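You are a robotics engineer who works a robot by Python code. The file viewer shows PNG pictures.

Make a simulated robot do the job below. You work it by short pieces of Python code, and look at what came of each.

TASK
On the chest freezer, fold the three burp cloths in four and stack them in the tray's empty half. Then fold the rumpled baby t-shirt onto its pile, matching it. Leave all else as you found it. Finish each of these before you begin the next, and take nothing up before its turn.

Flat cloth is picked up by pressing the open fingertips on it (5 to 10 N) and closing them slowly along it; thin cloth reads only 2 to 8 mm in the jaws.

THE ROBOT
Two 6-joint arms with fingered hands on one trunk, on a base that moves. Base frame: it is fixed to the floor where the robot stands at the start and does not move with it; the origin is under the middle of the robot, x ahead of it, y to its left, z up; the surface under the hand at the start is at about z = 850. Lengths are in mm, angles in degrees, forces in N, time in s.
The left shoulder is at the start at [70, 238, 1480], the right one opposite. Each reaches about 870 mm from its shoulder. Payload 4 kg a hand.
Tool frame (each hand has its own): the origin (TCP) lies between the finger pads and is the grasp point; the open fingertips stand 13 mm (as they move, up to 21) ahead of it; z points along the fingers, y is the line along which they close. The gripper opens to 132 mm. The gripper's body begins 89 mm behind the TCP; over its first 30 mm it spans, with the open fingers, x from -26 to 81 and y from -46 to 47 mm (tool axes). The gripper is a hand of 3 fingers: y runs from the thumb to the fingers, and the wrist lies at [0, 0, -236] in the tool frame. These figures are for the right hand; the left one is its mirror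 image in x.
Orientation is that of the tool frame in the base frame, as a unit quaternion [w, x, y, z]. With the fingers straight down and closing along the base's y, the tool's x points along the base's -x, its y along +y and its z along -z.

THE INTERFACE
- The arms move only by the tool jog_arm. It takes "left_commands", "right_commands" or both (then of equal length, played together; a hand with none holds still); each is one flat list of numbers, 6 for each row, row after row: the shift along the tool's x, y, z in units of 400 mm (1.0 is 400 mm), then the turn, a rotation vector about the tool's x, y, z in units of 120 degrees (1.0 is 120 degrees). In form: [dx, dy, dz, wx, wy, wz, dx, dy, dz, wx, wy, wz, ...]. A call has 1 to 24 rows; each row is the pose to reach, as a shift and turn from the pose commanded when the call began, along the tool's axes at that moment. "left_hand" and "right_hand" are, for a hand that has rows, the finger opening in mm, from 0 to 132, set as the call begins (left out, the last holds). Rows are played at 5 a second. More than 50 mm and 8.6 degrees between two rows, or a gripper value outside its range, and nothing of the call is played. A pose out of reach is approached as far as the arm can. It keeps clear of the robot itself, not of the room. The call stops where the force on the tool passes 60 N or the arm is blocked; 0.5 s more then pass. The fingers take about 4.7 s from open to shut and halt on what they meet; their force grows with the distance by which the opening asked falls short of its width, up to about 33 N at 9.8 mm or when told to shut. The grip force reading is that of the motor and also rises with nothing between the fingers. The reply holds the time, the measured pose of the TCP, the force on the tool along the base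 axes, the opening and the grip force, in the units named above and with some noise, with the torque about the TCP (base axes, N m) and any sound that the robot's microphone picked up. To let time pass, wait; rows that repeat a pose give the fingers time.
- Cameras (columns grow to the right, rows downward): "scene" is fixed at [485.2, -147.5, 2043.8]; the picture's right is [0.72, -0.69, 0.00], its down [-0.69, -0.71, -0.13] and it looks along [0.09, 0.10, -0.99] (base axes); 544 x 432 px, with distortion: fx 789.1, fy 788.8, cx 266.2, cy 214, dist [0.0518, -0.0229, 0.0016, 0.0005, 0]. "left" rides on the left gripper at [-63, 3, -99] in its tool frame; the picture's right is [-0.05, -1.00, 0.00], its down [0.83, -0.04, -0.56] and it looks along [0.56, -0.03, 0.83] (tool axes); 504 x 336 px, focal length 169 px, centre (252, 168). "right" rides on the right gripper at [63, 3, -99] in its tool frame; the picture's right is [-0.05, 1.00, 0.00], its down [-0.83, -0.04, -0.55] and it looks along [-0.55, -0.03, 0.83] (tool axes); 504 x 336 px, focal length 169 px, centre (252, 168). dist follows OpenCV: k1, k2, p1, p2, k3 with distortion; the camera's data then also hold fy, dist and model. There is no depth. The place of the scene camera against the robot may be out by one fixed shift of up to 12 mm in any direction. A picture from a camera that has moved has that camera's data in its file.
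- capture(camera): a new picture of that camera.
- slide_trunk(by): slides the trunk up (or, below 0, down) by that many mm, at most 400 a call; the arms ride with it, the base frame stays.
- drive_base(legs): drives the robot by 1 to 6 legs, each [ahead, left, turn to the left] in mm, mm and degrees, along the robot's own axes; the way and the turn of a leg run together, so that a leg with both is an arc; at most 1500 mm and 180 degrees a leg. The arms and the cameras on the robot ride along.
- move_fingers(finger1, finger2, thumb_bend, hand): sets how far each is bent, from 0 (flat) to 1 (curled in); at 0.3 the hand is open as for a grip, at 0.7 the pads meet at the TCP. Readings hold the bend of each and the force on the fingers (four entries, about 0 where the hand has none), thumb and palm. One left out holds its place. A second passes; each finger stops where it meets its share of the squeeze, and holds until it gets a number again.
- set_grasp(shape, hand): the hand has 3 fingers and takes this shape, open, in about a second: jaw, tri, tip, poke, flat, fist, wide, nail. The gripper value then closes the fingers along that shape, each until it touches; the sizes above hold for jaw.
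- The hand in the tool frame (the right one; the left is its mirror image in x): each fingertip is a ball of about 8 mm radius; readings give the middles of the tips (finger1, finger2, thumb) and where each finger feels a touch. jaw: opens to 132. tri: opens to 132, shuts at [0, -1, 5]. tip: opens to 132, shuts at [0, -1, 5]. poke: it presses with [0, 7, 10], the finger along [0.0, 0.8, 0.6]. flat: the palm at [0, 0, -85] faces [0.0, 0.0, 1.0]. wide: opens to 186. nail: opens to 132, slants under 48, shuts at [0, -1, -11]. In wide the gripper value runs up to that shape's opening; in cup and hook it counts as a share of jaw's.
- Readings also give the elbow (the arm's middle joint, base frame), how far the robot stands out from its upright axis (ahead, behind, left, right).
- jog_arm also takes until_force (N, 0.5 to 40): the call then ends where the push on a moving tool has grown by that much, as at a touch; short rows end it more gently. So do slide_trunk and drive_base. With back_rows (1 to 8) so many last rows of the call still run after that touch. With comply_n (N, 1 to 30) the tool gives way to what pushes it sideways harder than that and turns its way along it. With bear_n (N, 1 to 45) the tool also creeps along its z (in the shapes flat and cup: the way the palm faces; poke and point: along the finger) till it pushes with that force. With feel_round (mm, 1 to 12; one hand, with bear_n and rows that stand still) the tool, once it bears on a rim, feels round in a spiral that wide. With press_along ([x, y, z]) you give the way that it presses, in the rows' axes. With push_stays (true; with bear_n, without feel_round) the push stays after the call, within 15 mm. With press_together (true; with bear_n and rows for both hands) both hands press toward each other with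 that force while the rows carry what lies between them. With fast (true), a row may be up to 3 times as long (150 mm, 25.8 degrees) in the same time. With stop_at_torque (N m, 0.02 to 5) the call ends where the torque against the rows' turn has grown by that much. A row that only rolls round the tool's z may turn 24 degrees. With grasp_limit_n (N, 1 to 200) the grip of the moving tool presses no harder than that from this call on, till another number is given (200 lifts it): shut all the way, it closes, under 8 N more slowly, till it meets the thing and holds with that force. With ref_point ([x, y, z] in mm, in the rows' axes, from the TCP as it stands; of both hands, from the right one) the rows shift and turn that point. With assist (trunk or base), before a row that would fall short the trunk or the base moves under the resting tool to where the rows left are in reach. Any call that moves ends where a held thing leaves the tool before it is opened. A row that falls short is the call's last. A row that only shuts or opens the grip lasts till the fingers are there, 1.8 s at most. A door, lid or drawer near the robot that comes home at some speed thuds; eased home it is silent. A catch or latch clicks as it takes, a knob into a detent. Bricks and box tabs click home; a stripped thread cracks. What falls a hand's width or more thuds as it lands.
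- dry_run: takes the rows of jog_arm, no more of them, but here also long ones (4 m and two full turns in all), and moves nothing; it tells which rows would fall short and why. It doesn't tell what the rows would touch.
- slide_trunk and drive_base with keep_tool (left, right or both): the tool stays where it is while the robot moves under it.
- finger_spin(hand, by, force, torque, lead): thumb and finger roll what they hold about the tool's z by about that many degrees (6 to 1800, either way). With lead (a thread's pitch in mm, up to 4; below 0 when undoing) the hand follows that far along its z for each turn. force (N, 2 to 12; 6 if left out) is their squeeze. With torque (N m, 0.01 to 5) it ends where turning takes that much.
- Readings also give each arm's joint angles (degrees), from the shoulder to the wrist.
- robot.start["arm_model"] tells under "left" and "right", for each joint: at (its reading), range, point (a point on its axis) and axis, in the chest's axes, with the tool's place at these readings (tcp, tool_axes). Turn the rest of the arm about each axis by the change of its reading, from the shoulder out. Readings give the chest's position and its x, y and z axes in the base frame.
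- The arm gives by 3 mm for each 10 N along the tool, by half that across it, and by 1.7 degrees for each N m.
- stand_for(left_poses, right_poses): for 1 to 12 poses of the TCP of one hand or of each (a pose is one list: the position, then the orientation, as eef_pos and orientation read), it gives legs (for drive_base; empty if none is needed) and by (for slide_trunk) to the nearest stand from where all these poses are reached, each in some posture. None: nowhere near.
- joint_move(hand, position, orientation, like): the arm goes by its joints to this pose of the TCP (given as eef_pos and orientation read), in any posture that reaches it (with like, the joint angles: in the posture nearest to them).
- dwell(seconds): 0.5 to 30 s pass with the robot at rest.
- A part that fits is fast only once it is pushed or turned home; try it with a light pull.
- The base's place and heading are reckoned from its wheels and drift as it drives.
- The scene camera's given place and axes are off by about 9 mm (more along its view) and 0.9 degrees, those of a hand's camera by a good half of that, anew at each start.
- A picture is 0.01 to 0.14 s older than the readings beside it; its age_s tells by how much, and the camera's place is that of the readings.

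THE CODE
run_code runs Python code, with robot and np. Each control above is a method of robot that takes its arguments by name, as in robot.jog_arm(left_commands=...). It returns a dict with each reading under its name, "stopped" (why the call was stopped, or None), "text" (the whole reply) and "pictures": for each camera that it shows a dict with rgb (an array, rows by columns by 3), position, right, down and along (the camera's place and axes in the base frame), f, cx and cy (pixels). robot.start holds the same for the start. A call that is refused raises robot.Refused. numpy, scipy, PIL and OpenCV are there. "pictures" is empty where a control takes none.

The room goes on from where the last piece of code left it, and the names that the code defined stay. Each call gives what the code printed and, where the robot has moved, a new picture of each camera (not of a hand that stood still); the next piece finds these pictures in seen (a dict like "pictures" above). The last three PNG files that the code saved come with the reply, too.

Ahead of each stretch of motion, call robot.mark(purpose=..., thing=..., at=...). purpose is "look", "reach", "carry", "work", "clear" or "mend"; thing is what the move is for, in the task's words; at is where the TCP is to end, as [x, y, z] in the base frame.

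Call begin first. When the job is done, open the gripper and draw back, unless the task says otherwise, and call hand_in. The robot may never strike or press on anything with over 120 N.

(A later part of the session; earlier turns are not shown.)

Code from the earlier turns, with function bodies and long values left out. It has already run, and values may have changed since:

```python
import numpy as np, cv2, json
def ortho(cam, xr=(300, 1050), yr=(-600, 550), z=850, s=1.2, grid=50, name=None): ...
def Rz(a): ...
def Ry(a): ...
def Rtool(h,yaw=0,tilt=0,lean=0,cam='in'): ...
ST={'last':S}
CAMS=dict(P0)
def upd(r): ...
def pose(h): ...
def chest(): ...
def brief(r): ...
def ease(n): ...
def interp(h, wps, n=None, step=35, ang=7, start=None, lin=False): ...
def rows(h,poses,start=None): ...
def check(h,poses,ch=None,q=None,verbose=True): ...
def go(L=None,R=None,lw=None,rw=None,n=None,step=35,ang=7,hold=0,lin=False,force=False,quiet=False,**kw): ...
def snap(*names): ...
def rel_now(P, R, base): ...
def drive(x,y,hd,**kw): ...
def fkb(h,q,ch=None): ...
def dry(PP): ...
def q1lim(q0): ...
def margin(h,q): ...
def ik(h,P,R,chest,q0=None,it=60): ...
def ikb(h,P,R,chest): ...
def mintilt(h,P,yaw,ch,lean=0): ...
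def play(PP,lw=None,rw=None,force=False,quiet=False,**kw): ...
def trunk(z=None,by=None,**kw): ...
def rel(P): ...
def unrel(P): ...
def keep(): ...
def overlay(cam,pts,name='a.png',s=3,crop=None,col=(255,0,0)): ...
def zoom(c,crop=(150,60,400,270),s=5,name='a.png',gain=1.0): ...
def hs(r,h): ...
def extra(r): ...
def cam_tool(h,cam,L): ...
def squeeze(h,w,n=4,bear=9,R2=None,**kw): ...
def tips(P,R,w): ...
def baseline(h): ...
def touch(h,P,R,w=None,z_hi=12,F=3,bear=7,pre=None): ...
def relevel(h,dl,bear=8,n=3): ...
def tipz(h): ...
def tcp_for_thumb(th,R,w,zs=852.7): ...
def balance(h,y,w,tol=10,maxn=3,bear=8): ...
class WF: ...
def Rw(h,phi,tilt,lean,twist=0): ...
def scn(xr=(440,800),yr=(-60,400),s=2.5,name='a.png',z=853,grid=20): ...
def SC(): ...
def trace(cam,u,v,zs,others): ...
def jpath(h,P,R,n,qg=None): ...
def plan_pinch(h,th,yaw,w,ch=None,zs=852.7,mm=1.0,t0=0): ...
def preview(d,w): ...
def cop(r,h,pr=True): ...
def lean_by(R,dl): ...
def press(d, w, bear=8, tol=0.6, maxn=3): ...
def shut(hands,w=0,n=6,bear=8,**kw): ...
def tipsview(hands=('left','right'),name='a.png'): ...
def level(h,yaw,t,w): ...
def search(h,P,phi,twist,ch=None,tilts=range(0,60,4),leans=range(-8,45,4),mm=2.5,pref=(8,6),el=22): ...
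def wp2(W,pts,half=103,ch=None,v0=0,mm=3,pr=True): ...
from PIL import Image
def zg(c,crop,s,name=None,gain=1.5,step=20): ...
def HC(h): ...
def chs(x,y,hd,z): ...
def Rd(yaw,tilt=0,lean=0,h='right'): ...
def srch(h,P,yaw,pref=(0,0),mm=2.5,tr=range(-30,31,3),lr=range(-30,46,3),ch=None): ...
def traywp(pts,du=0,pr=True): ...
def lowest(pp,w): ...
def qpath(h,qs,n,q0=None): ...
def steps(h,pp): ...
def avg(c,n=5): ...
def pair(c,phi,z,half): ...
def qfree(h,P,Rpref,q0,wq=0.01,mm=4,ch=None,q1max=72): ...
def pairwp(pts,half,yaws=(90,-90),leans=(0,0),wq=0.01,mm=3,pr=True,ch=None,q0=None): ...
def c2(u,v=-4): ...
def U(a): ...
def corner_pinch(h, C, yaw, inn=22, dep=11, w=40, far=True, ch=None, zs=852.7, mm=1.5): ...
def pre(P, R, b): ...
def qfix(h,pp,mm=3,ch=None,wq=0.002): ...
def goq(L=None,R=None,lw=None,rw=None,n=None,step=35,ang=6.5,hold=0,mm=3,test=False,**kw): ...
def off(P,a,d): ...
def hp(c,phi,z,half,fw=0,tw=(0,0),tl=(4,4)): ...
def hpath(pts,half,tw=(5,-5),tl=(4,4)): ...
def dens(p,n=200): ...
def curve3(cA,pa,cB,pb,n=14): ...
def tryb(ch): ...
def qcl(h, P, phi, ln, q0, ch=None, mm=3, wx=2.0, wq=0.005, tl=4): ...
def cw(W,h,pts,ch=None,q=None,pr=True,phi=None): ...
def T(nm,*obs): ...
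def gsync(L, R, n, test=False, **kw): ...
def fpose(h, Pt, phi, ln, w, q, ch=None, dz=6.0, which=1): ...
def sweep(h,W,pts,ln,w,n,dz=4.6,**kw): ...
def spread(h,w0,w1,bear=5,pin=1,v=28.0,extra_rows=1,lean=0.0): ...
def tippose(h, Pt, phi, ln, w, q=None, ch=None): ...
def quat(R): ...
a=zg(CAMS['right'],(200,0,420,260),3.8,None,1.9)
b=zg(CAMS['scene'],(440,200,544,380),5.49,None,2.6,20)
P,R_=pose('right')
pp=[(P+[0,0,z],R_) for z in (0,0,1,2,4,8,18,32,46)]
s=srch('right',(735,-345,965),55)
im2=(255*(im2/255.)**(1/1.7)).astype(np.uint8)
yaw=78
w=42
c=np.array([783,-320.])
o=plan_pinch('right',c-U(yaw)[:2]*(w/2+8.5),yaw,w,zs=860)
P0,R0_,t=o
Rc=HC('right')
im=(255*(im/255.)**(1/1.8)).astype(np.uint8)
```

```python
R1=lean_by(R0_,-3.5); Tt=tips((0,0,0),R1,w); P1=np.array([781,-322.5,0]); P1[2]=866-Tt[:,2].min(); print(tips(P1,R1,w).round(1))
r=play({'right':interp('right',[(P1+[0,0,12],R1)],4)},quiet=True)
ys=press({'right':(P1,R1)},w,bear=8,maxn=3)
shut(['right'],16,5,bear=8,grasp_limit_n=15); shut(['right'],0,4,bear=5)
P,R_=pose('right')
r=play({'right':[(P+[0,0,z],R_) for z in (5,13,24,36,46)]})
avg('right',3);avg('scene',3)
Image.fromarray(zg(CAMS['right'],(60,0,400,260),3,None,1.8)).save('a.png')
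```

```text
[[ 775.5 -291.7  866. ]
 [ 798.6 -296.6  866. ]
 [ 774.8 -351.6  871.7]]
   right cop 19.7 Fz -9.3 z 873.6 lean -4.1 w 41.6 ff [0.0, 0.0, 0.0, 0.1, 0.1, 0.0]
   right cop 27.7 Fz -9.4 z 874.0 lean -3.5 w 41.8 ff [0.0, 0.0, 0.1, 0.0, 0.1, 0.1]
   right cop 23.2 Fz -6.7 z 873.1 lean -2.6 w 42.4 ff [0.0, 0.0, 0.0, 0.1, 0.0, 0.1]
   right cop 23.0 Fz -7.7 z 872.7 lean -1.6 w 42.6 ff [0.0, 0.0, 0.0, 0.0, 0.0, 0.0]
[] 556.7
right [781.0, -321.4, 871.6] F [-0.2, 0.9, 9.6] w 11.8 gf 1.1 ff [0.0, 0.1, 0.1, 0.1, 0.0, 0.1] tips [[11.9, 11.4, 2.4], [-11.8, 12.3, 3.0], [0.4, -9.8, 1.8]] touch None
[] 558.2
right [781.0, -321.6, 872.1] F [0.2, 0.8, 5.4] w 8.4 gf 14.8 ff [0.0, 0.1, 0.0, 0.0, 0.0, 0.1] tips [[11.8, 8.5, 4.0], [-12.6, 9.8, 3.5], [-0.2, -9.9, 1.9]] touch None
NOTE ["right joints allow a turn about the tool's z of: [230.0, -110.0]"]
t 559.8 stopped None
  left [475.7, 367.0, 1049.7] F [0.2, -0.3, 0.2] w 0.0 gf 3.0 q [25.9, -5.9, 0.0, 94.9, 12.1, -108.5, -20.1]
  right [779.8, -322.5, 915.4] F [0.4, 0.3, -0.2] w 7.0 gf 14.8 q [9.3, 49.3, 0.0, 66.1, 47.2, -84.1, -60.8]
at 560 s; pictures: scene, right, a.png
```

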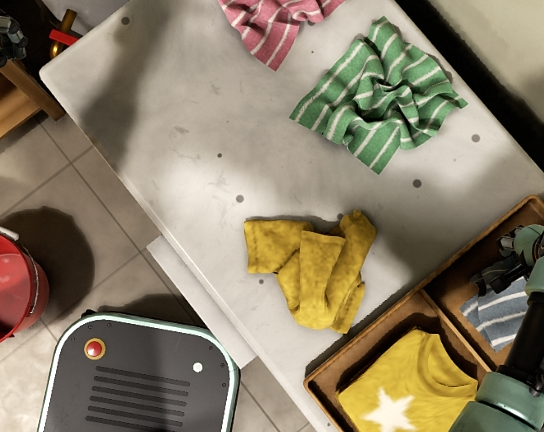

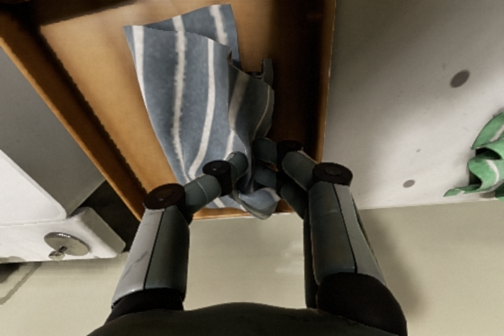

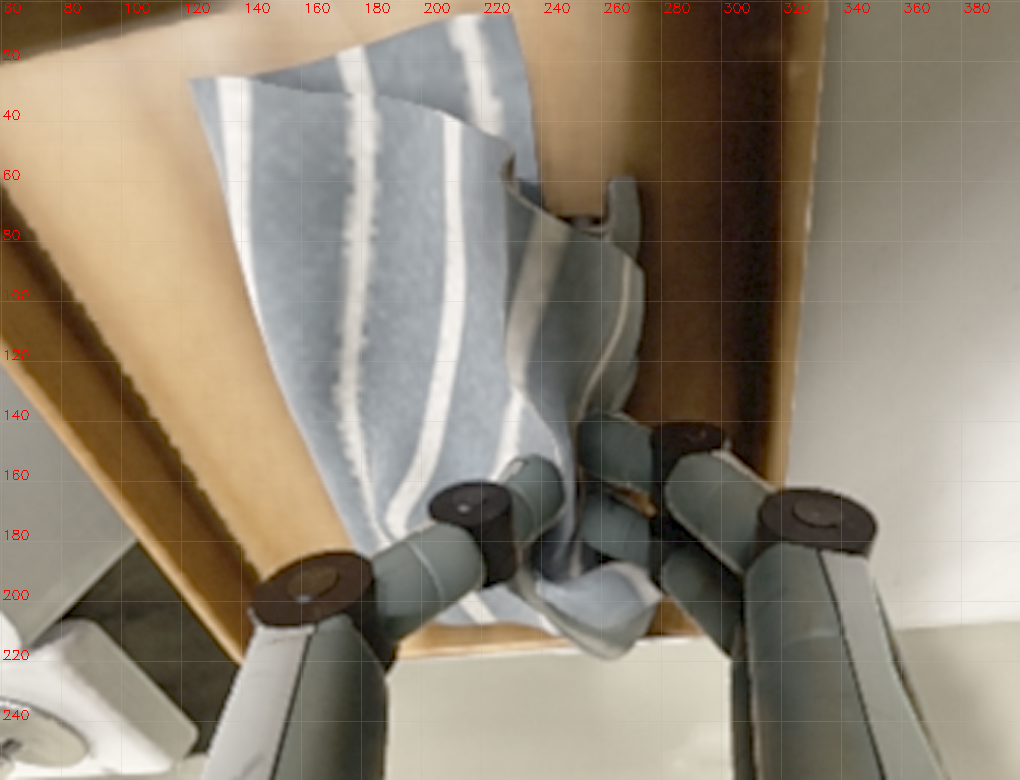

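```python
P,R_=pose('right')
b1=(88,-72,52)
Pt,Rt=pre(np.array([618,25,1165.]),Rtool('right',98,0,0),b1); print(Pt.round())
wp=[(np.array([778,-325,990.]),R_),(np.array([770,-322,1090.]),R_),(np.array([745,-290,1160.]),R_),(Pt,Rt)]
qs=[np.array([12.5,-5,0,125.5,22,-111,-23.])]
PP=goq(None,wp,step=30,test=True)
q=np.array(ST['last']['right_joint angles'])
for p,r_ in PP['right']:
    q,e,m=ik('right',p,r_,chest(),q); print(p.round(),q.round().astype(int).tolist(),round(e,1),round(m,1),r_[:,2].round(2))
```

```text
[ 620. -133. 1165.]
right dev max 6 end 6 (np.float64(38.5), np.float64(2.4))
[ 780. -323.  931.] [9, 50, 0, 68, 48, -86, -60] 0.0 29.2 [-0.01 -0.03 -1.  ]
[ 779. -324.  951.] [8, 53, 0, 71, 51, -87, -58] 0.0 27.5 [-0.01 -0.03 -1.  ]
[ 779. -325.  974.] [7, 56, 0, 74, 54, -89, -56] 0.0 25.8 [-0.01 -0.03 -1.  ]
[ 778. -325. 1001.] [6, 60, 0, 77, 58, -91, -54] 0.0 24.2 [-0.01 -0.03 -1.  ]
[ 776. -324. 1031.] [5, 64, 0, 81, 62, -92, -51] 0.0 22.8 [-0.01 -0.03 -1.  ]
[ 773. -323. 1062.] [4, 69, 0, 84, 67, -93, -48] 0.0 21.9 [-0.01 -0.03 -1.  ]
[ 770. -322. 1093.] [2, 75, 0, 87, 73, -93, -46] 0.0 22.0 [-0.01 -0.03 -1.  ]
[ 761. -312. 1129.] [0, 82, 0, 91, 81, -92, -42] 0.0 23.0 [-0.01 -0.03 -1.  ]
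[ 749. -296. 1157.] [-3, 90, 0, 95, 88, -89, -37] 0.3 26.3 [-0.01 -0.03 -1.  ]
[ 736. -278. 1161.] [-3, 90, 0, 99, 89, -89, -34] 0.0 25.8 [-0.01 -0.03 -1.  ]
[ 720. -258. 1163.] [-2, 90, 0, 104, 89, -89, -30] 0.9 25.6 [-0.   -0.02 -1.  ]
[ 703. -237. 1164.] [2, 84, 0, 108, 85, -95, -26] 0.0 19.8 [-0.   -0.02 -1.  ]
[ 685. -214. 1164.] [8, 76, 0, 113, 79, -103, -22] 0.0 11.6 [-0.   -0.01 -1.  ]
[ 666. -191. 1165.] [12, 68, 0, 116, 75, -111, -19] 0.0 4.2 [-0.   -0.01 -1.  ]
[ 649. -169. 1165.] [12, 65, 0, 121, 74, -112, -15] 0.0 3.0 [ 0.01  0.02 -1.  ]
[ 633. -150. 1165.] [12, 62, 0, 124, 74, -112, -12] 0.0 3.0 [ 0.02  0.06 -1.  ]
[ 620. -133. 1165.] [12, 60, 0, 127, 73, -112, -10] 0.0 3.0 [ 0.03  0.1  -0.99]
at 560 s; pictures: none, as the robot has not moved
```

```python
def leanR(R,hd,a): return Rz(hd)@Ry(-a)@Rz(-hd)@R
wp=[(np.array([778,-315,990.]),leanR(R_,60,-2)),(np.array([772,-272,1080.]),leanR(R_,35,4)),(np.array([750,-205,1148.]),leanR(R_,35,8)),(np.array([700,-150,1168.]),leanR(Rt,35,10)),(Pt+[12,12,0],leanR(Rt,35,12))]
PP=goq(None,wp,step=30,test=True)
q=np.array(ST['last']['right_joint angles'])
for p,r_ in PP['right']:
    q,e,m=ik('right',p,r_,chest(),q); print(p.round(),q.round().astype(int).tolist(),round(e,1),round(m,1),r_[:,2].round(2))
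```

```text
[ 780. -322.  931.] [10, 50, 0, 68, 47, -86, -60] 0.0 28.6 [-0.01 -0.04 -1.  ]
[ 779. -320.  952.] [9, 52, 0, 71, 49, -89, -58] 0.0 25.9 [-0.01 -0.05 -1.  ]
[ 779. -317.  975.] [9, 54, 0, 74, 50, -92, -56] 0.0 22.8 [-0.02 -0.06 -1.  ]
[ 778. -313. 1000.] [9, 57, 0, 78, 53, -94, -53] 0.0 20.7 [-0.01 -0.06 -1.  ]
[ 776. -303. 1028.] [8, 60, 0, 82, 58, -95, -49] 0.0 20.4 [ 0.01 -0.04 -1.  ]
[ 774. -287. 1056.] [7, 63, 0, 87, 62, -95, -45] 0.0 20.0 [ 0.03 -0.01 -1.  ]
[ 772. -270. 1083.] [8, 66, 0, 91, 65, -96, -42] 0.0 19.4 [ 0.05  0.01 -1.  ]
[ 767. -249. 1110.] [10, 66, 0, 95, 65, -98, -38] 0.0 16.6 [ 0.07  0.02 -1.  ]
[ 759. -225. 1134.] [13, 65, 0, 100, 65, -102, -34] 0.0 12.7 [ 0.09  0.03 -1.  ]
[ 748. -202. 1150.] [16, 62, 0, 104, 64, -106, -31] 0.0 9.3 [ 0.11  0.05 -0.99]
[ 731. -178. 1161.] [17, 60, 0, 108, 64, -108, -28] 0.0 7.1 [ 0.12  0.07 -0.99]
[ 709. -157. 1167.] [17, 59, 0, 114, 64, -109, -24] 0.0 5.8 [ 0.14  0.09 -0.99]
[ 688. -143. 1168.] [16, 59, 0, 119, 64, -109, -20] 0.0 5.7 [ 0.15  0.1  -0.98]
[ 668. -133. 1168.] [14, 58, 0, 123, 64, -110, -16] 0.0 5.2 [ 0.16  0.11 -0.98]
[ 648. -126. 1167.] [13, 58, 0, 127, 64, -110, -13] 0.0 5.2 [ 0.16  0.12 -0.98]
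[ 632. -121. 1165.] [11, 58, 0, 131, 64, -109, -10] 0.0 5.5 [ 0.17  0.12 -0.98]
at 560 s; pictures: none, as the robot has not moved
```

```python
n=len(PP['right'])
PP['left']=qpath('left',[np.array([14,-6,0,122,20,-111,-23.])],n); print(steps('left',PP['left']))
robot.mark(purpose='mend',thing='blue burp cloth: carry it back to the lid',at=[625,35,1165])
r=play(PP)
avg('right',2);avg('scene',2)
print(r['right_gripper_width'])
```

```text
(np.float64(7.6), np.float64(1.3))
NOTE ["left joints allow a turn about the tool's z of: [150.0, -190.0]", "right joints allow a turn about the tool's z of: [180.0, -160.0]"]
t 564.4 stopped None
  left [429.7, 318.8, 1119.5] F [-0.1, -0.2, 0.2] w 0.0 gf 2.7 q [13.8, -5.7, 0.0, 122.8, 20.6, -111.3, -22.4]
  right [632.8, -122.3, 1166.5] F [0.2, 0.2, -0.4] w 7.0 gf 15.2 q [10.6, 60.9, 0.0, 131.4, 66.2, -107.7, -8.7]
7.0
at 565 s; pictures: scene, right, left
```

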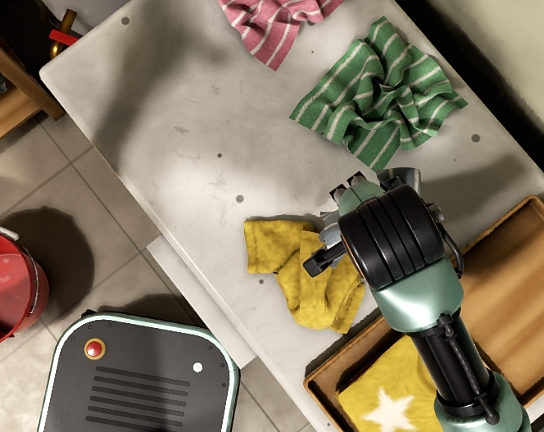

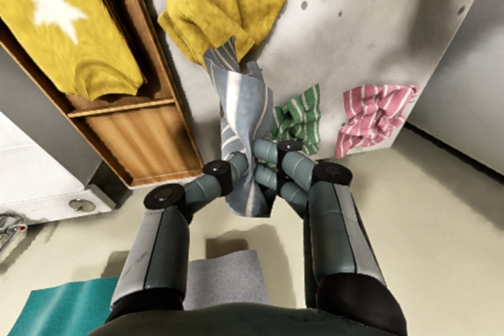

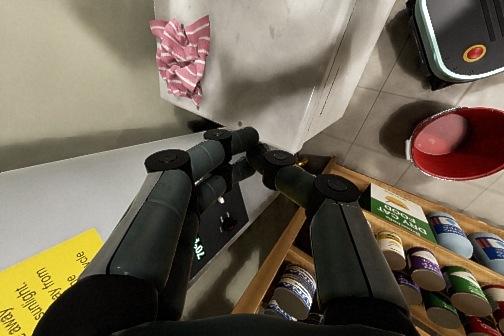

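```python
r=drive(88,-72,52)
P,R_=pose('right')
wp=[]
for pt in [(622,36,1102),(616,78,1080),(608,140,1045),(600,200,995)]:
    s=srch('right',pt,98); print(pt,s); wp.append((np.array(pt,float),Rtool('right',98,s[0],s[1])))
robot.mark(purpose='mend',thing='blue burp cloth: lay the strip flat',at=[589,297,872])
r=goq(None,wp,step=20)
avg('right',3);avg('scene',3)
scn(xr=(440,800),yr=(-40,340),s=2.5)
```

```text
t 567.6 stopped None
  left [307.7, 402.8, 1119.5] F [-0.1, -0.1, 0.3] w 0.0 gf 3.4 q [13.8, -5.7, 0.0, 122.8, 20.6, -111.3, -22.3]
  right [627.7, 37.6, 1166.4] F [0.1, 0.2, -0.2] w 7.0 gf 14.7 q [10.6, 60.9, 0.0, 131.4, 66.3, -107.7, -8.7]
[91.5, -66.1, 51.8] [93.3, -67.3, 1410.3]
(622, 36, 1102) (0, 6, 2.7)
(616, 78, 1080) (0, 12, 5.1)
(608, 140, 1045) (-6, 12, 2.6)
(600, 200, 995) (-3, 3, 3.8)
right dev max 2 end 0 (np.float64(23.9), np.float64(2.6))
NOTE ["right joints allow a turn about the tool's z of: [210.0, -120.0]"]
t 571.8 stopped None
  left [307.0, 403.4, 1119.2] F [0.3, -0.3, 0.2] w 0.0 gf 2.9 q [13.8, -5.7, 0.0, 122.9, 20.6, -111.3, -22.3]
  right [601.6, 199.4, 994.7] F [0.0, 0.2, -0.3] w 7.0 gf 15.6 q [20.3, -0.4, 0.0, 95.7, -0.7, -111.7, -46.1]
at 572 s; pictures: scene, right, left, a.png
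```

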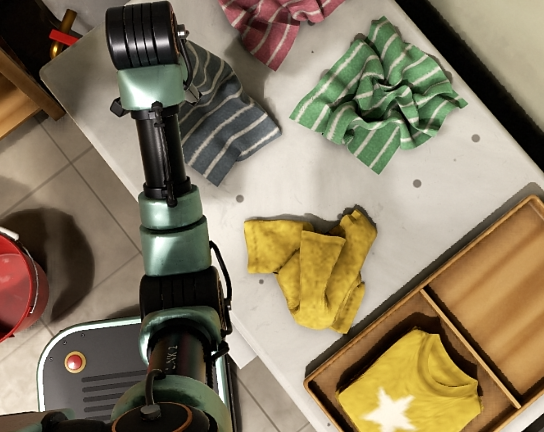

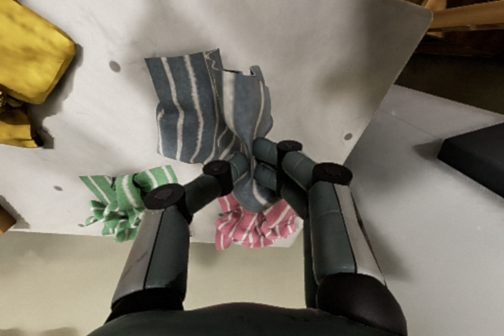

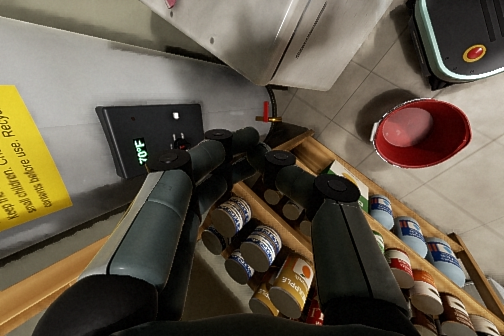

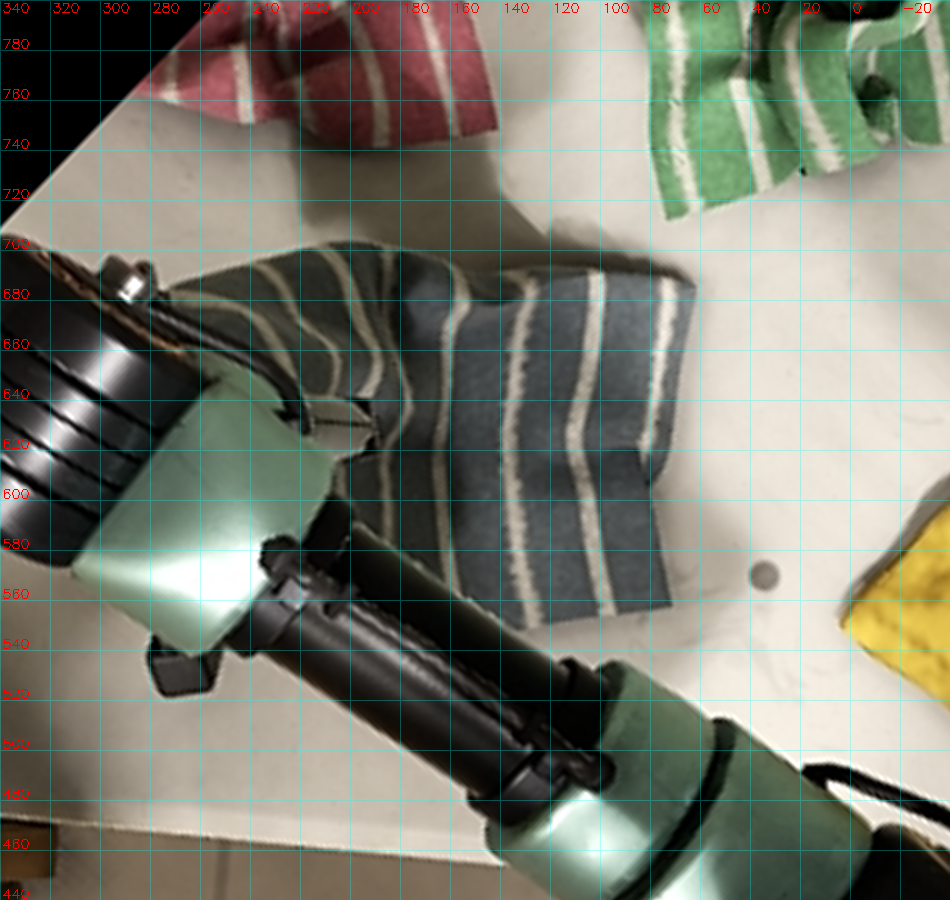

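```python
avg('right',8);avg('scene',8)
a=zg(CAMS['right'],(130,30,300,220),5,None,1.9,10)
b=zg(CAMS['scene'],(160,30,300,200),5.59,None,2.0,10)
Image.fromarray(np.hstack([a[:950],b[:950]])).save('a.png')
```

```text
at 572 s; pictures: a.png
```

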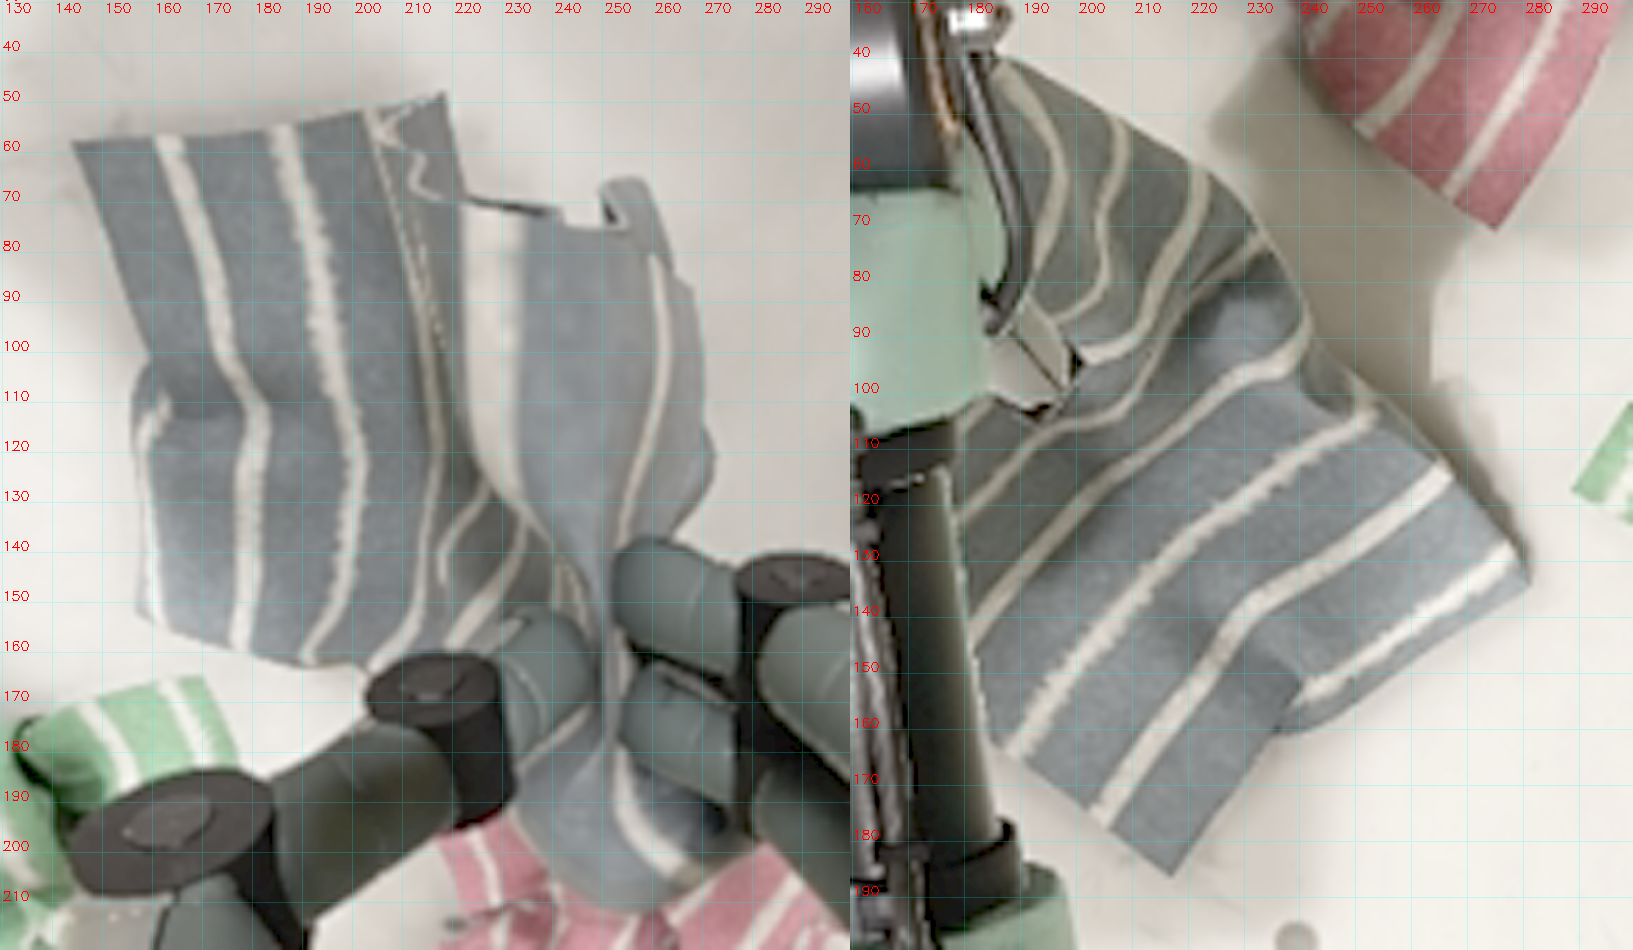

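```python
wp=[]
for pt in [(597,255,940),(594,292,893)]:
    s=srch('right',pt,98); print(pt,s); wp.append((np.array(pt,float),Rtool('right',98,s[0],s[1])))
o=plan_pinch('right',np.array([594,290.]),98,7,zs=856); print(o[0],o[2]); wp.append((o[0]+[0,0,6],o[1]))
r=goq(None,wp,step=16)
avg('right',3);avg('scene',3)
scn(xr=(440,800),yr=(-0,380),s=2.5)
```

```text
(597, 255, 940) (0, 0, 7.5)
(594, 292, 893) (0, 0, 7.4)
[592.30759773 302.04206785 869.69548415] 0
NOTE ["right joints allow a turn about the tool's z of: [210.0, -130.0]"]
t 574.9 stopped None
  left [306.9, 403.4, 1119.4] F [0.2, -0.2, 0.0] w 0.0 gf 3.6 q [13.7, -5.7, 0.0, 123.1, 20.6, -111.4, -22.3]
  right [590.9, 303.1, 875.8] F [-0.1, 0.1, -0.1] w 7.0 gf 14.9 q [40.6, -7.9, 0.0, 40.7, -7.4, -83.3, -39.9]
at 576 s; pictures: scene, right, a.png
```

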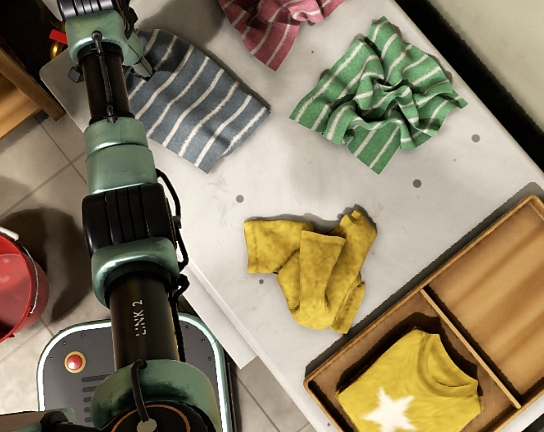

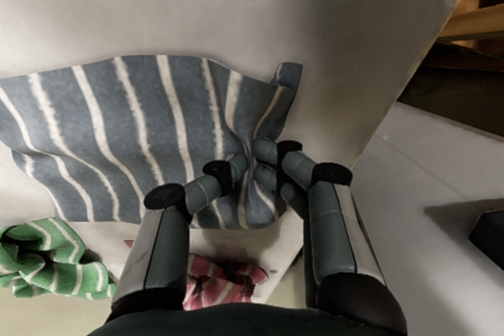

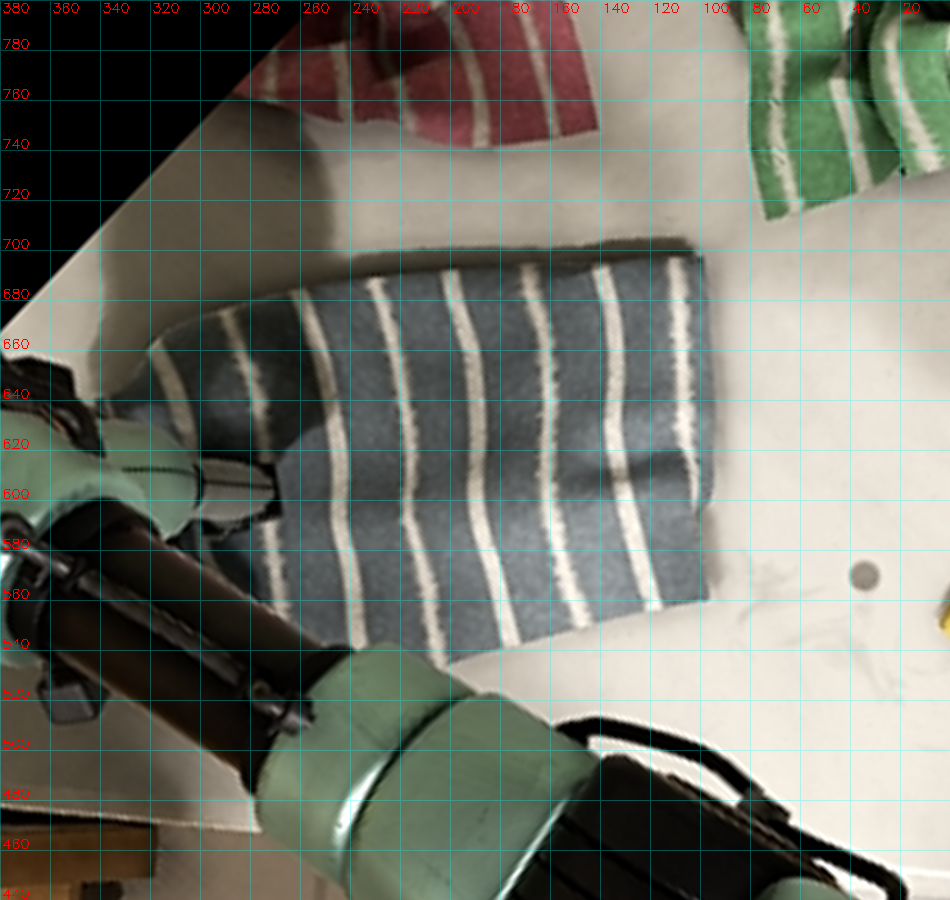

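```python
P,R_=pose('right'); baseline('right')
r=play({'right':[(P+np.array([0.3,-2,-3.])*k,R_) for k in (1,2,2.3,2.3,2.3)]},bear_n=3)
cop(r,'right')
r=spread('right',7,48,bear=3,pin=-1,lean=-1.0)
P,R_=pose('right')
robot.mark(purpose='clear',thing='blue burp cloth',at=[600,60,990])
s=srch('right',(590,40,985),20); print(s)
r=goq(None,[(P+[0,0,25],R_),(P+[0,-40,75],R_),(np.array([590,40,985.]),Rtool('right',20,s[0],s[1]))])
avg('right',4);avg('scene',5)
scn(xr=(440,800),yr=(20,400),s=2.5)
```

```text
NOTE ["right joints allow a turn about the tool's z of: [210.0, -130.0]"]
t 578.3 stopped None
  left [306.7, 403.6, 1119.1] F [0.1, -0.1, 0.0] w 0.0 gf 2.8 q [13.7, -5.7, 0.0, 122.9, 20.6, -111.3, -22.3]
  right [592.5, 299.5, 868.6] F [-0.4, 0.7, 2.5] w 7.2 gf 15.5 q [40.3, -7.5, 0.0, 39.9, -7.0, -82.0, -40.2]
   right cop 18.1 Fz -2.6 z 868.6 lean -2.1 w 7.2 ff [0.0, 0.0, 0.0, 0.0, 0.1, 0.1]
lean -2.0584814427988953 -1.0000000000000007
t 580.7 stopped None
  left [306.5, 403.0, 1119.5] F [-0.2, -0.4, 0.3] w 0.0 gf 2.4 q [13.7, -5.7, 0.0, 122.9, 20.6, -111.3, -22.3]
  right [589.7, 319.3, 868.0] F [0.1, -1.0, 4.8] w 46.7 gf 0.0 q [45.9, -8.3, 0.0, 29.6, -6.6, -76.7, -38.6]
[[12.8, 30.8, 5.7], [-11.9, 31.7, 5.0], [-0.5, -32.6, 3.9]]
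   right cop 30.8 Fz -4.9 z 868.0 lean -1.1 w 46.7 ff [0.1, 0.0, 0.0, 0.1, 0.1, 0.0]
(0, 3, 3.4)
right dev max 3 end 0 (np.float64(30.4), np.float64(7.3))
NOTE ["right joints allow a turn about the tool's z of: [120.0, -210.0]"]
t 584.9 stopped None
  left [307.5, 402.6, 1119.6] F [0.1, -0.4, 0.3] w 0.0 gf 3.3 q [13.8, -5.7, 0.0, 122.8, 20.6, -111.3, -22.3]
  right [590.1, 37.9, 983.1] F [0.2, -0.2, 0.1] w 47.9 gf 0.0 q [-3.2, 25.4, 0.0, 119.5, 25.5, -110.9, 44.4]
at 585 s; pictures: scene, right, a.png
```

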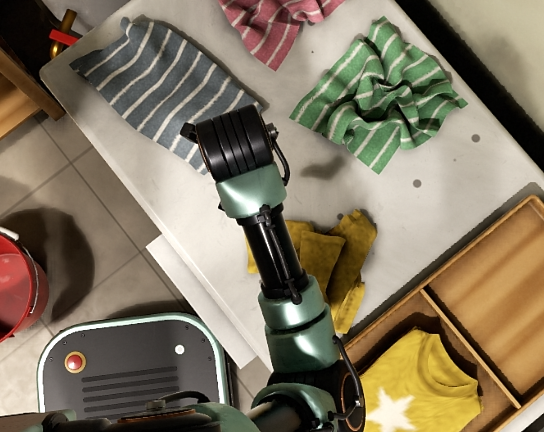

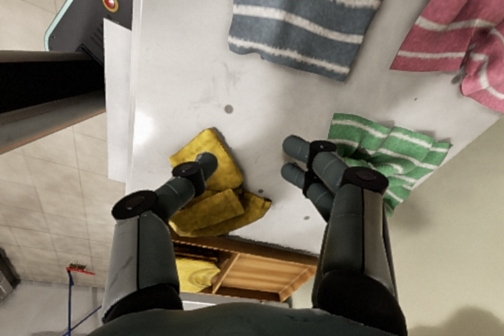

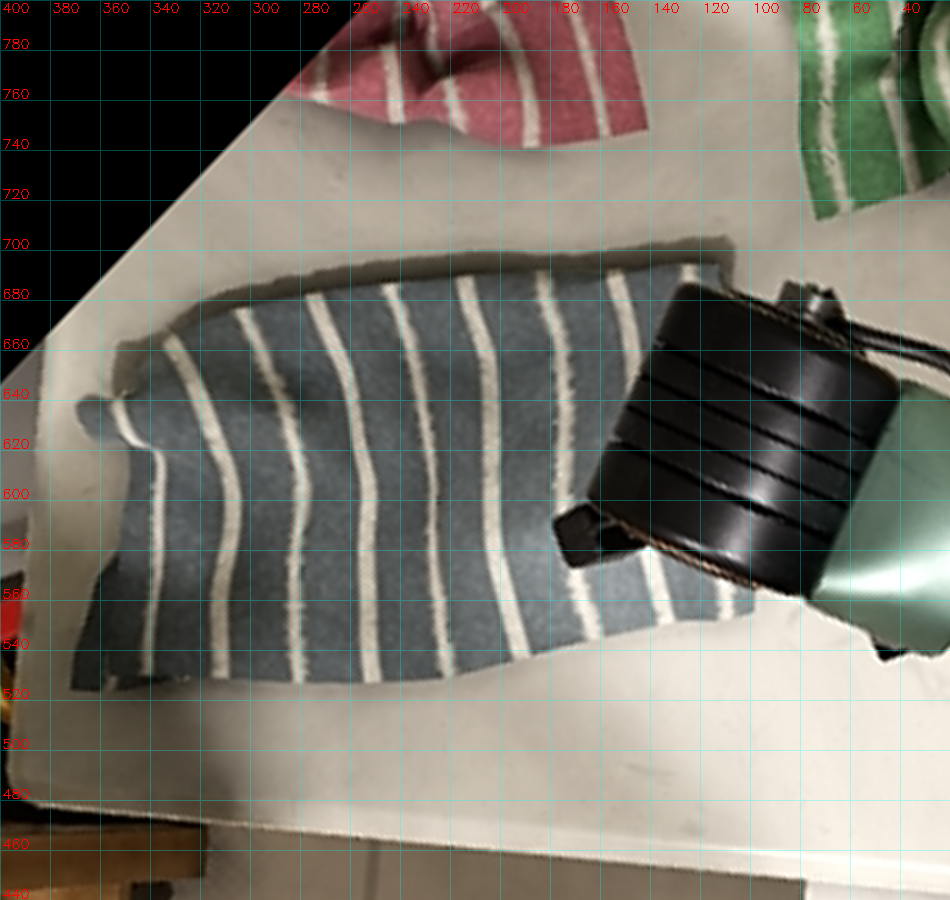

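```python
avg('right',8);avg('scene',8)
a=zg(CAMS['right'],(215,0,395,100),6,None,1.7,10)
b=zg(CAMS['scene'],(60,0,240,150),6,None,2.0,10)
Image.fromarray(np.vstack([a,b])).save('a.png')
```

```text
at 585 s; pictures: a.png
```

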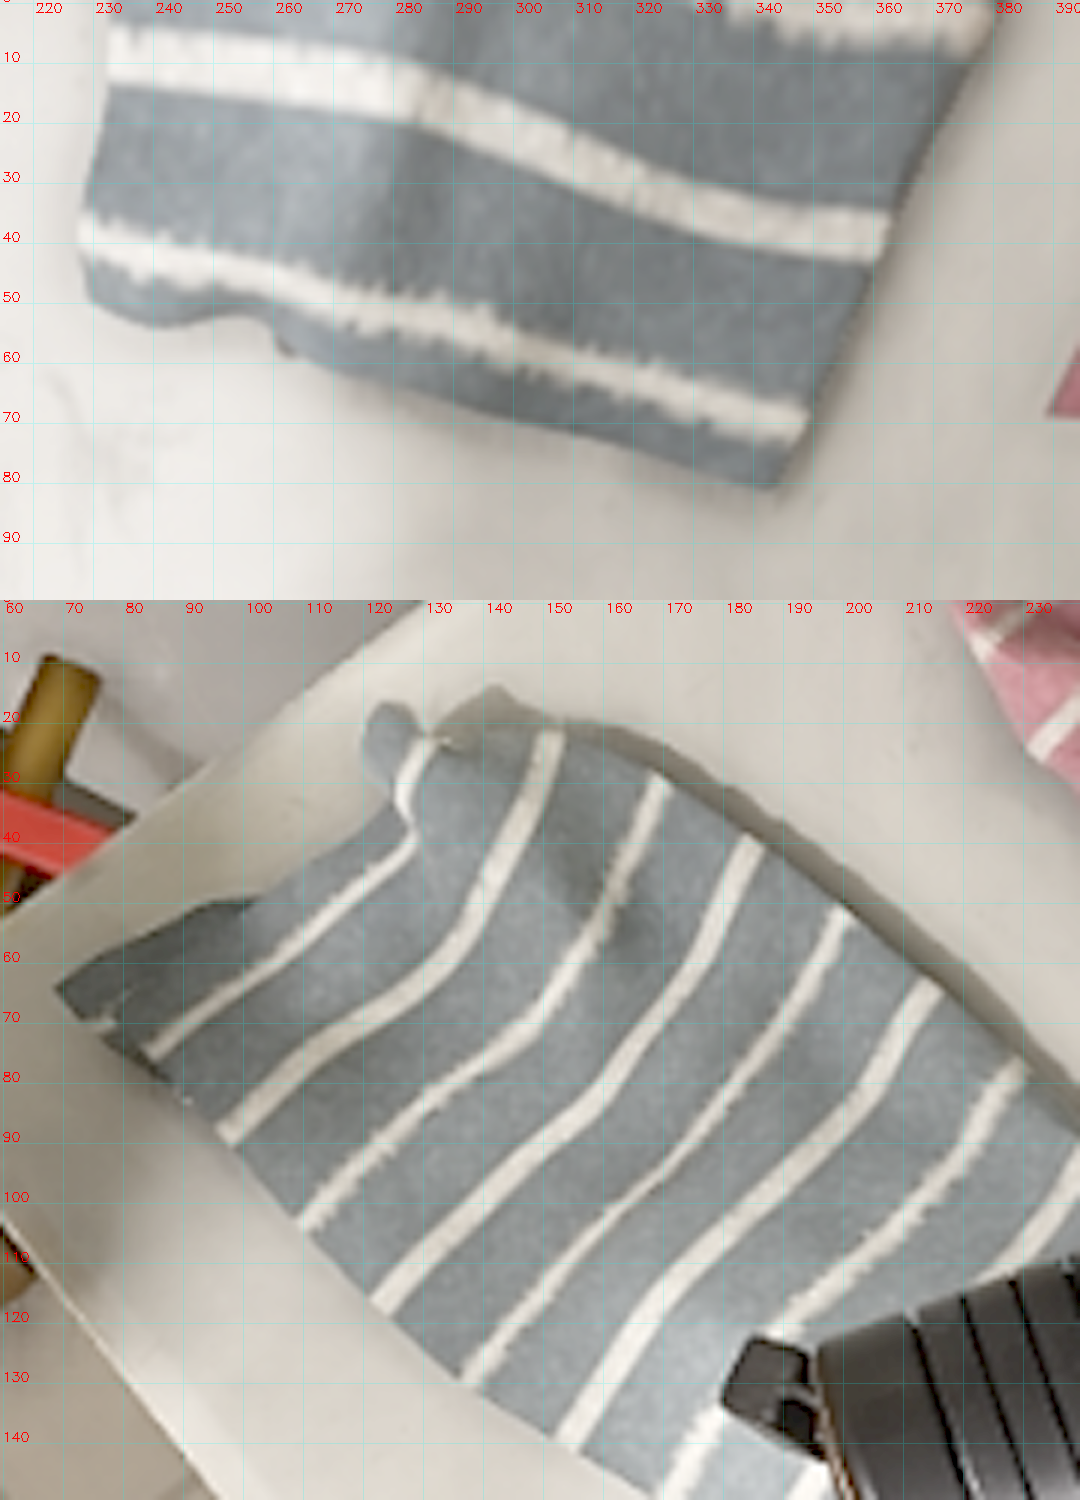

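```python
yaw=20;w=48
c=np.array([612,185.])
P0,R0_,t=plan_pinch('right',c-U(yaw)[:2]*(w/2+8.5),yaw,w,zs=855); print(P0,t)
robot.mark(purpose='mend',thing='blue burp cloth: slide it nearer',at=[552,122,868])
r=goq(None,[(P0+[0,-30,60],R0_),(P0+[0,0,16],R0_)],rw=w)
ys=press({'right':(P0,R0_)},w,bear=6,maxn=1)
P,R_=pose('right')
pp=[(P+np.array([-58,-62,0.])*t,Rz(2*t)@R_) for t in ease(9)]
print([round(ikb('right',*x,chest())[0],1) for x in pp[::3]+pp[-1:]])
r=play({'right':pp},bear_n=6)
P,R_=pose('right')
r=play({'right':[(P+[0,0,z],R_) for z in (6,18,32,42,46)]})
avg('scene',4);avg('right',2)
scn(xr=(420,800),yr=(-20,360),s=2.5)
```

```text
[612.0556585  185.02025804 868.69938458] 0
NOTE ["right joints allow a turn about the tool's z of: [140.0, -200.0]"]
t 586.6 stopped None
  left [307.2, 403.4, 1119.3] F [-0.1, -0.3, 0.2] w 0.0 gf 2.6 q [13.7, -5.7, 0.0, 123.0, 20.6, -111.3, -22.3]
  right [610.4, 185.5, 883.2] F [0.2, 0.1, -0.1] w 47.9 gf 0.0 q [19.7, 2.1, 0.0, 76.1, 2.5, -96.9, 31.4]
   right cop 21.8 Fz -6.5 z 866.5 lean -0.6 w 47.3 ff [0.0, 0.0, 0.0, 0.1, 0.1, 0.1]
   right cop 16.5 Fz -4.7 z 866.7 lean -0.1 w 47.7 ff [0.0, 0.0, 0.0, 0.0, 0.0, 0.0]
[12.1, 11.7, 11.5, 11.4]
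NOTE ["right joints allow a turn about the tool's z of: [140.0, -200.0]"]
t 591.3 stopped None
  left [306.7, 403.2, 1119.5] F [0.2, -0.2, 0.4] w 0.0 gf 3.1 q [13.8, -5.7, 0.0, 122.8, 20.6, -111.3, -22.3]
  right [555.8, 123.8, 866.3] F [1.2, 1.1, 5.9] w 49.2 gf 0.1 q [3.4, 1.8, 0.0, 94.1, 2.1, -97.0, 30.1]
NOTE ["right joints allow a turn about the tool's z of: [140.0, -200.0]"]
t 592.7 stopped None
  left [307.1, 403.3, 1119.5] F [0.3, 0.0, 0.3] w 0.0 gf 2.9 q [13.8, -5.7, 0.0, 122.8, 20.6, -111.3, -22.3]
  right [554.7, 122.9, 909.4] F [-0.1, 0.2, -0.1] w 47.1 gf 0.0 q [3.9, 2.0, 0.0, 101.4, 2.2, -104.8, 30.4]
at 593 s; pictures: scene, right, a.png
```

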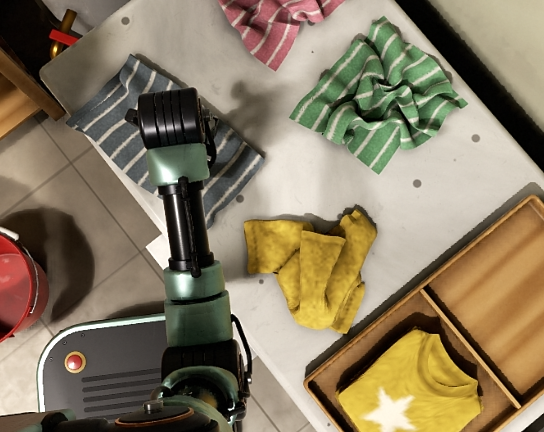

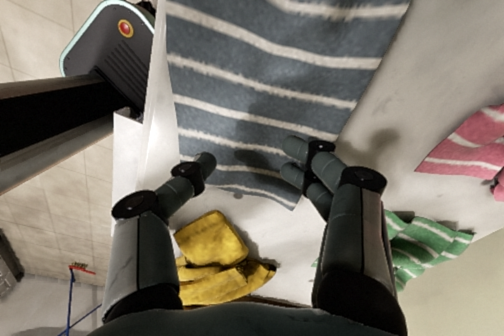

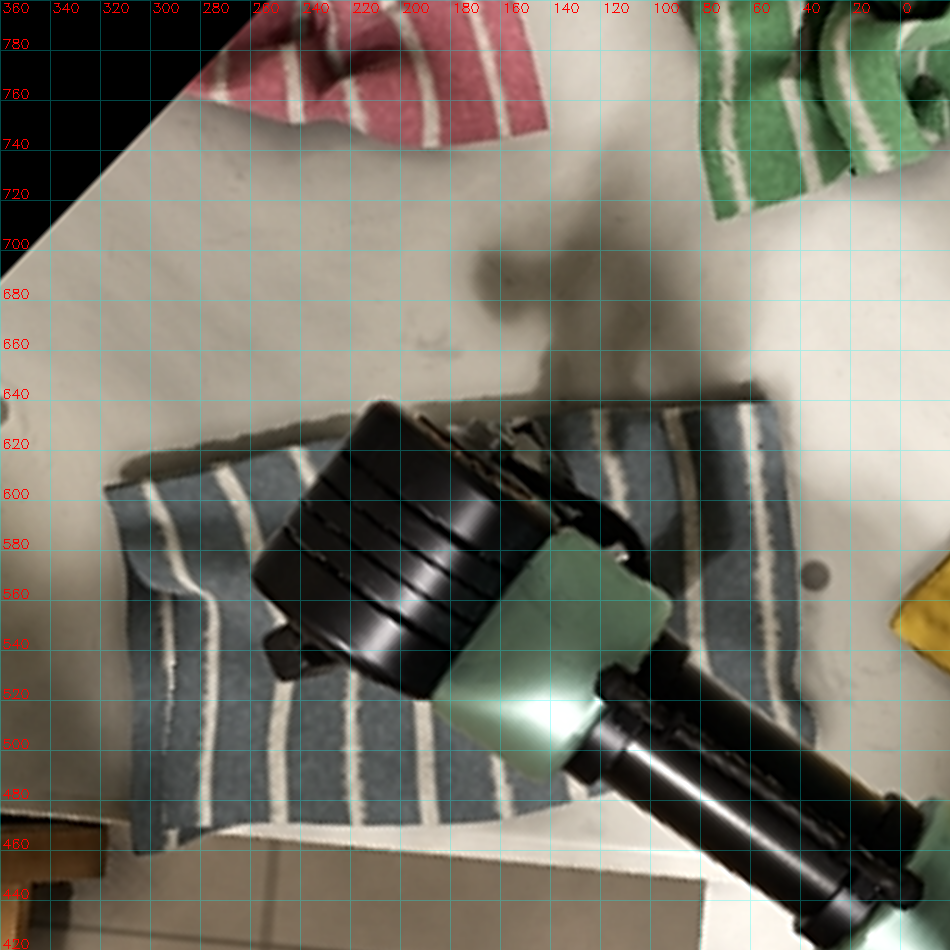

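```python
w=28
ch=chs(90,-72,25,1365)
oR=plan_pinch('right',np.array([613,74.]),5,w,ch=ch,zs=853.5); oL=plan_pinch('left',np.array([583,288.]),14,w,ch=ch,zs=853.5)
print(oR[0],oR[2],oL[0],oL[2])
robot.mark(purpose='reach',thing='blue burp cloth: both ends of its fold',at=[620,185,900])
r=goq(None,[(oR[0]+[0,0,50],oR[1])],rw=w)
r=drive(90,-72,25,keep_tool='right')
r=trunk(1365,keep_tool='right'); brief(r)
oR=plan_pinch('right',np.array([613,74.]),5,w,zs=853.5); oL=plan_pinch('left',np.array([583,288.]),14,w,zs=853.5)
print(oR[0],oR[2],oL[0],oL[2])
r=goq([(oL[0]+[0,0,42],oL[1])],[(oR[0]+[0,0,38],oR[1])],lw=w,rw=w)
avg('scene',3)
preview({'left':oL[:2],'right':oR[:2]},w+6)
```

```text
[635.16464081  74.26516453 869.11608116] 24 [604.87450853 293.45392752 866.949679  ] 0
NOTE ["right joints allow a turn about the tool's z of: [120.0, -220.0]"]
t 594.9 stopped None
  left [307.6, 402.9, 1119.5] F [0.0, 0.3, 0.5] w 0.0 gf 3.2 q [13.8, -5.7, 0.0, 122.7, 20.6, -111.3, -22.3]
  right [634.8, 74.0, 918.5] F [-0.3, 0.2, -0.1] w 27.6 gf 0.1 q [-10.8, 35.6, 0.0, 105.7, 44.9, -70.0, 53.2]
t 599.1 stopped None
  left [493.1, 251.1, 1119.7] F [-0.1, -0.5, 0.4] w 0.0 gf 3.6 q [13.8, -5.7, 0.0, 122.9, 20.6, -111.3, -22.4]
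  right [633.7, 77.3, 919.6] F [-0.2, 0.5, 0.0] w 27.6 gf 0.0 q [16.8, -8.5, 0.0, 82.2, 12.3, -86.1, 20.8]
[90.4, -72.9, 25.0] [91.5, -73.0, 1410.3]
chest [92.0, -72.4, 1365.5] None
t 600.5 stopped None
  left [493.4, 251.9, 1074.4] F [0.0, -0.2, 0.5] w 0.0 gf 3.1 q [13.7, -5.7, 0.0, 122.9, 20.6, -111.3, -22.4]
  right [634.1, 77.6, 919.8] F [0.0, 0.6, -0.3] w 27.6 gf 0.0 q [17.9, -9.3, 0.0, 88.9, 11.5, -93.7, 22.6]
[635.16464081  74.26516453 869.11608116] 24 [604.87450853 293.45392752 866.949679  ] 0
left dev max 6 end 0 (np.float64(31.4), np.float64(7.1))
right dev max 4 end 3 (np.float64(2.0), np.float64(4.1))
NOTE ["left joints allow a turn about the tool's z of: [170.0, -170.0]", "right joints allow a turn about the tool's z of: [150.0, -190.0]"]
t 603.1 stopped None
  left [605.6, 292.1, 908.1] F [-0.1, -0.1, 0.4] w 28.7 gf 0.2 q [44.9, -13.3, 0.0, 46.3, -9.6, -92.5, -2.1]
  right [635.1, 74.1, 906.6] F [-0.1, 0.7, -0.1] w 27.6 gf 0.1 q [17.4, -6.6, 0.0, 86.9, 17.3, -91.3, 22.2]
at 603 s; pictures: scene, right, left, a.png
```

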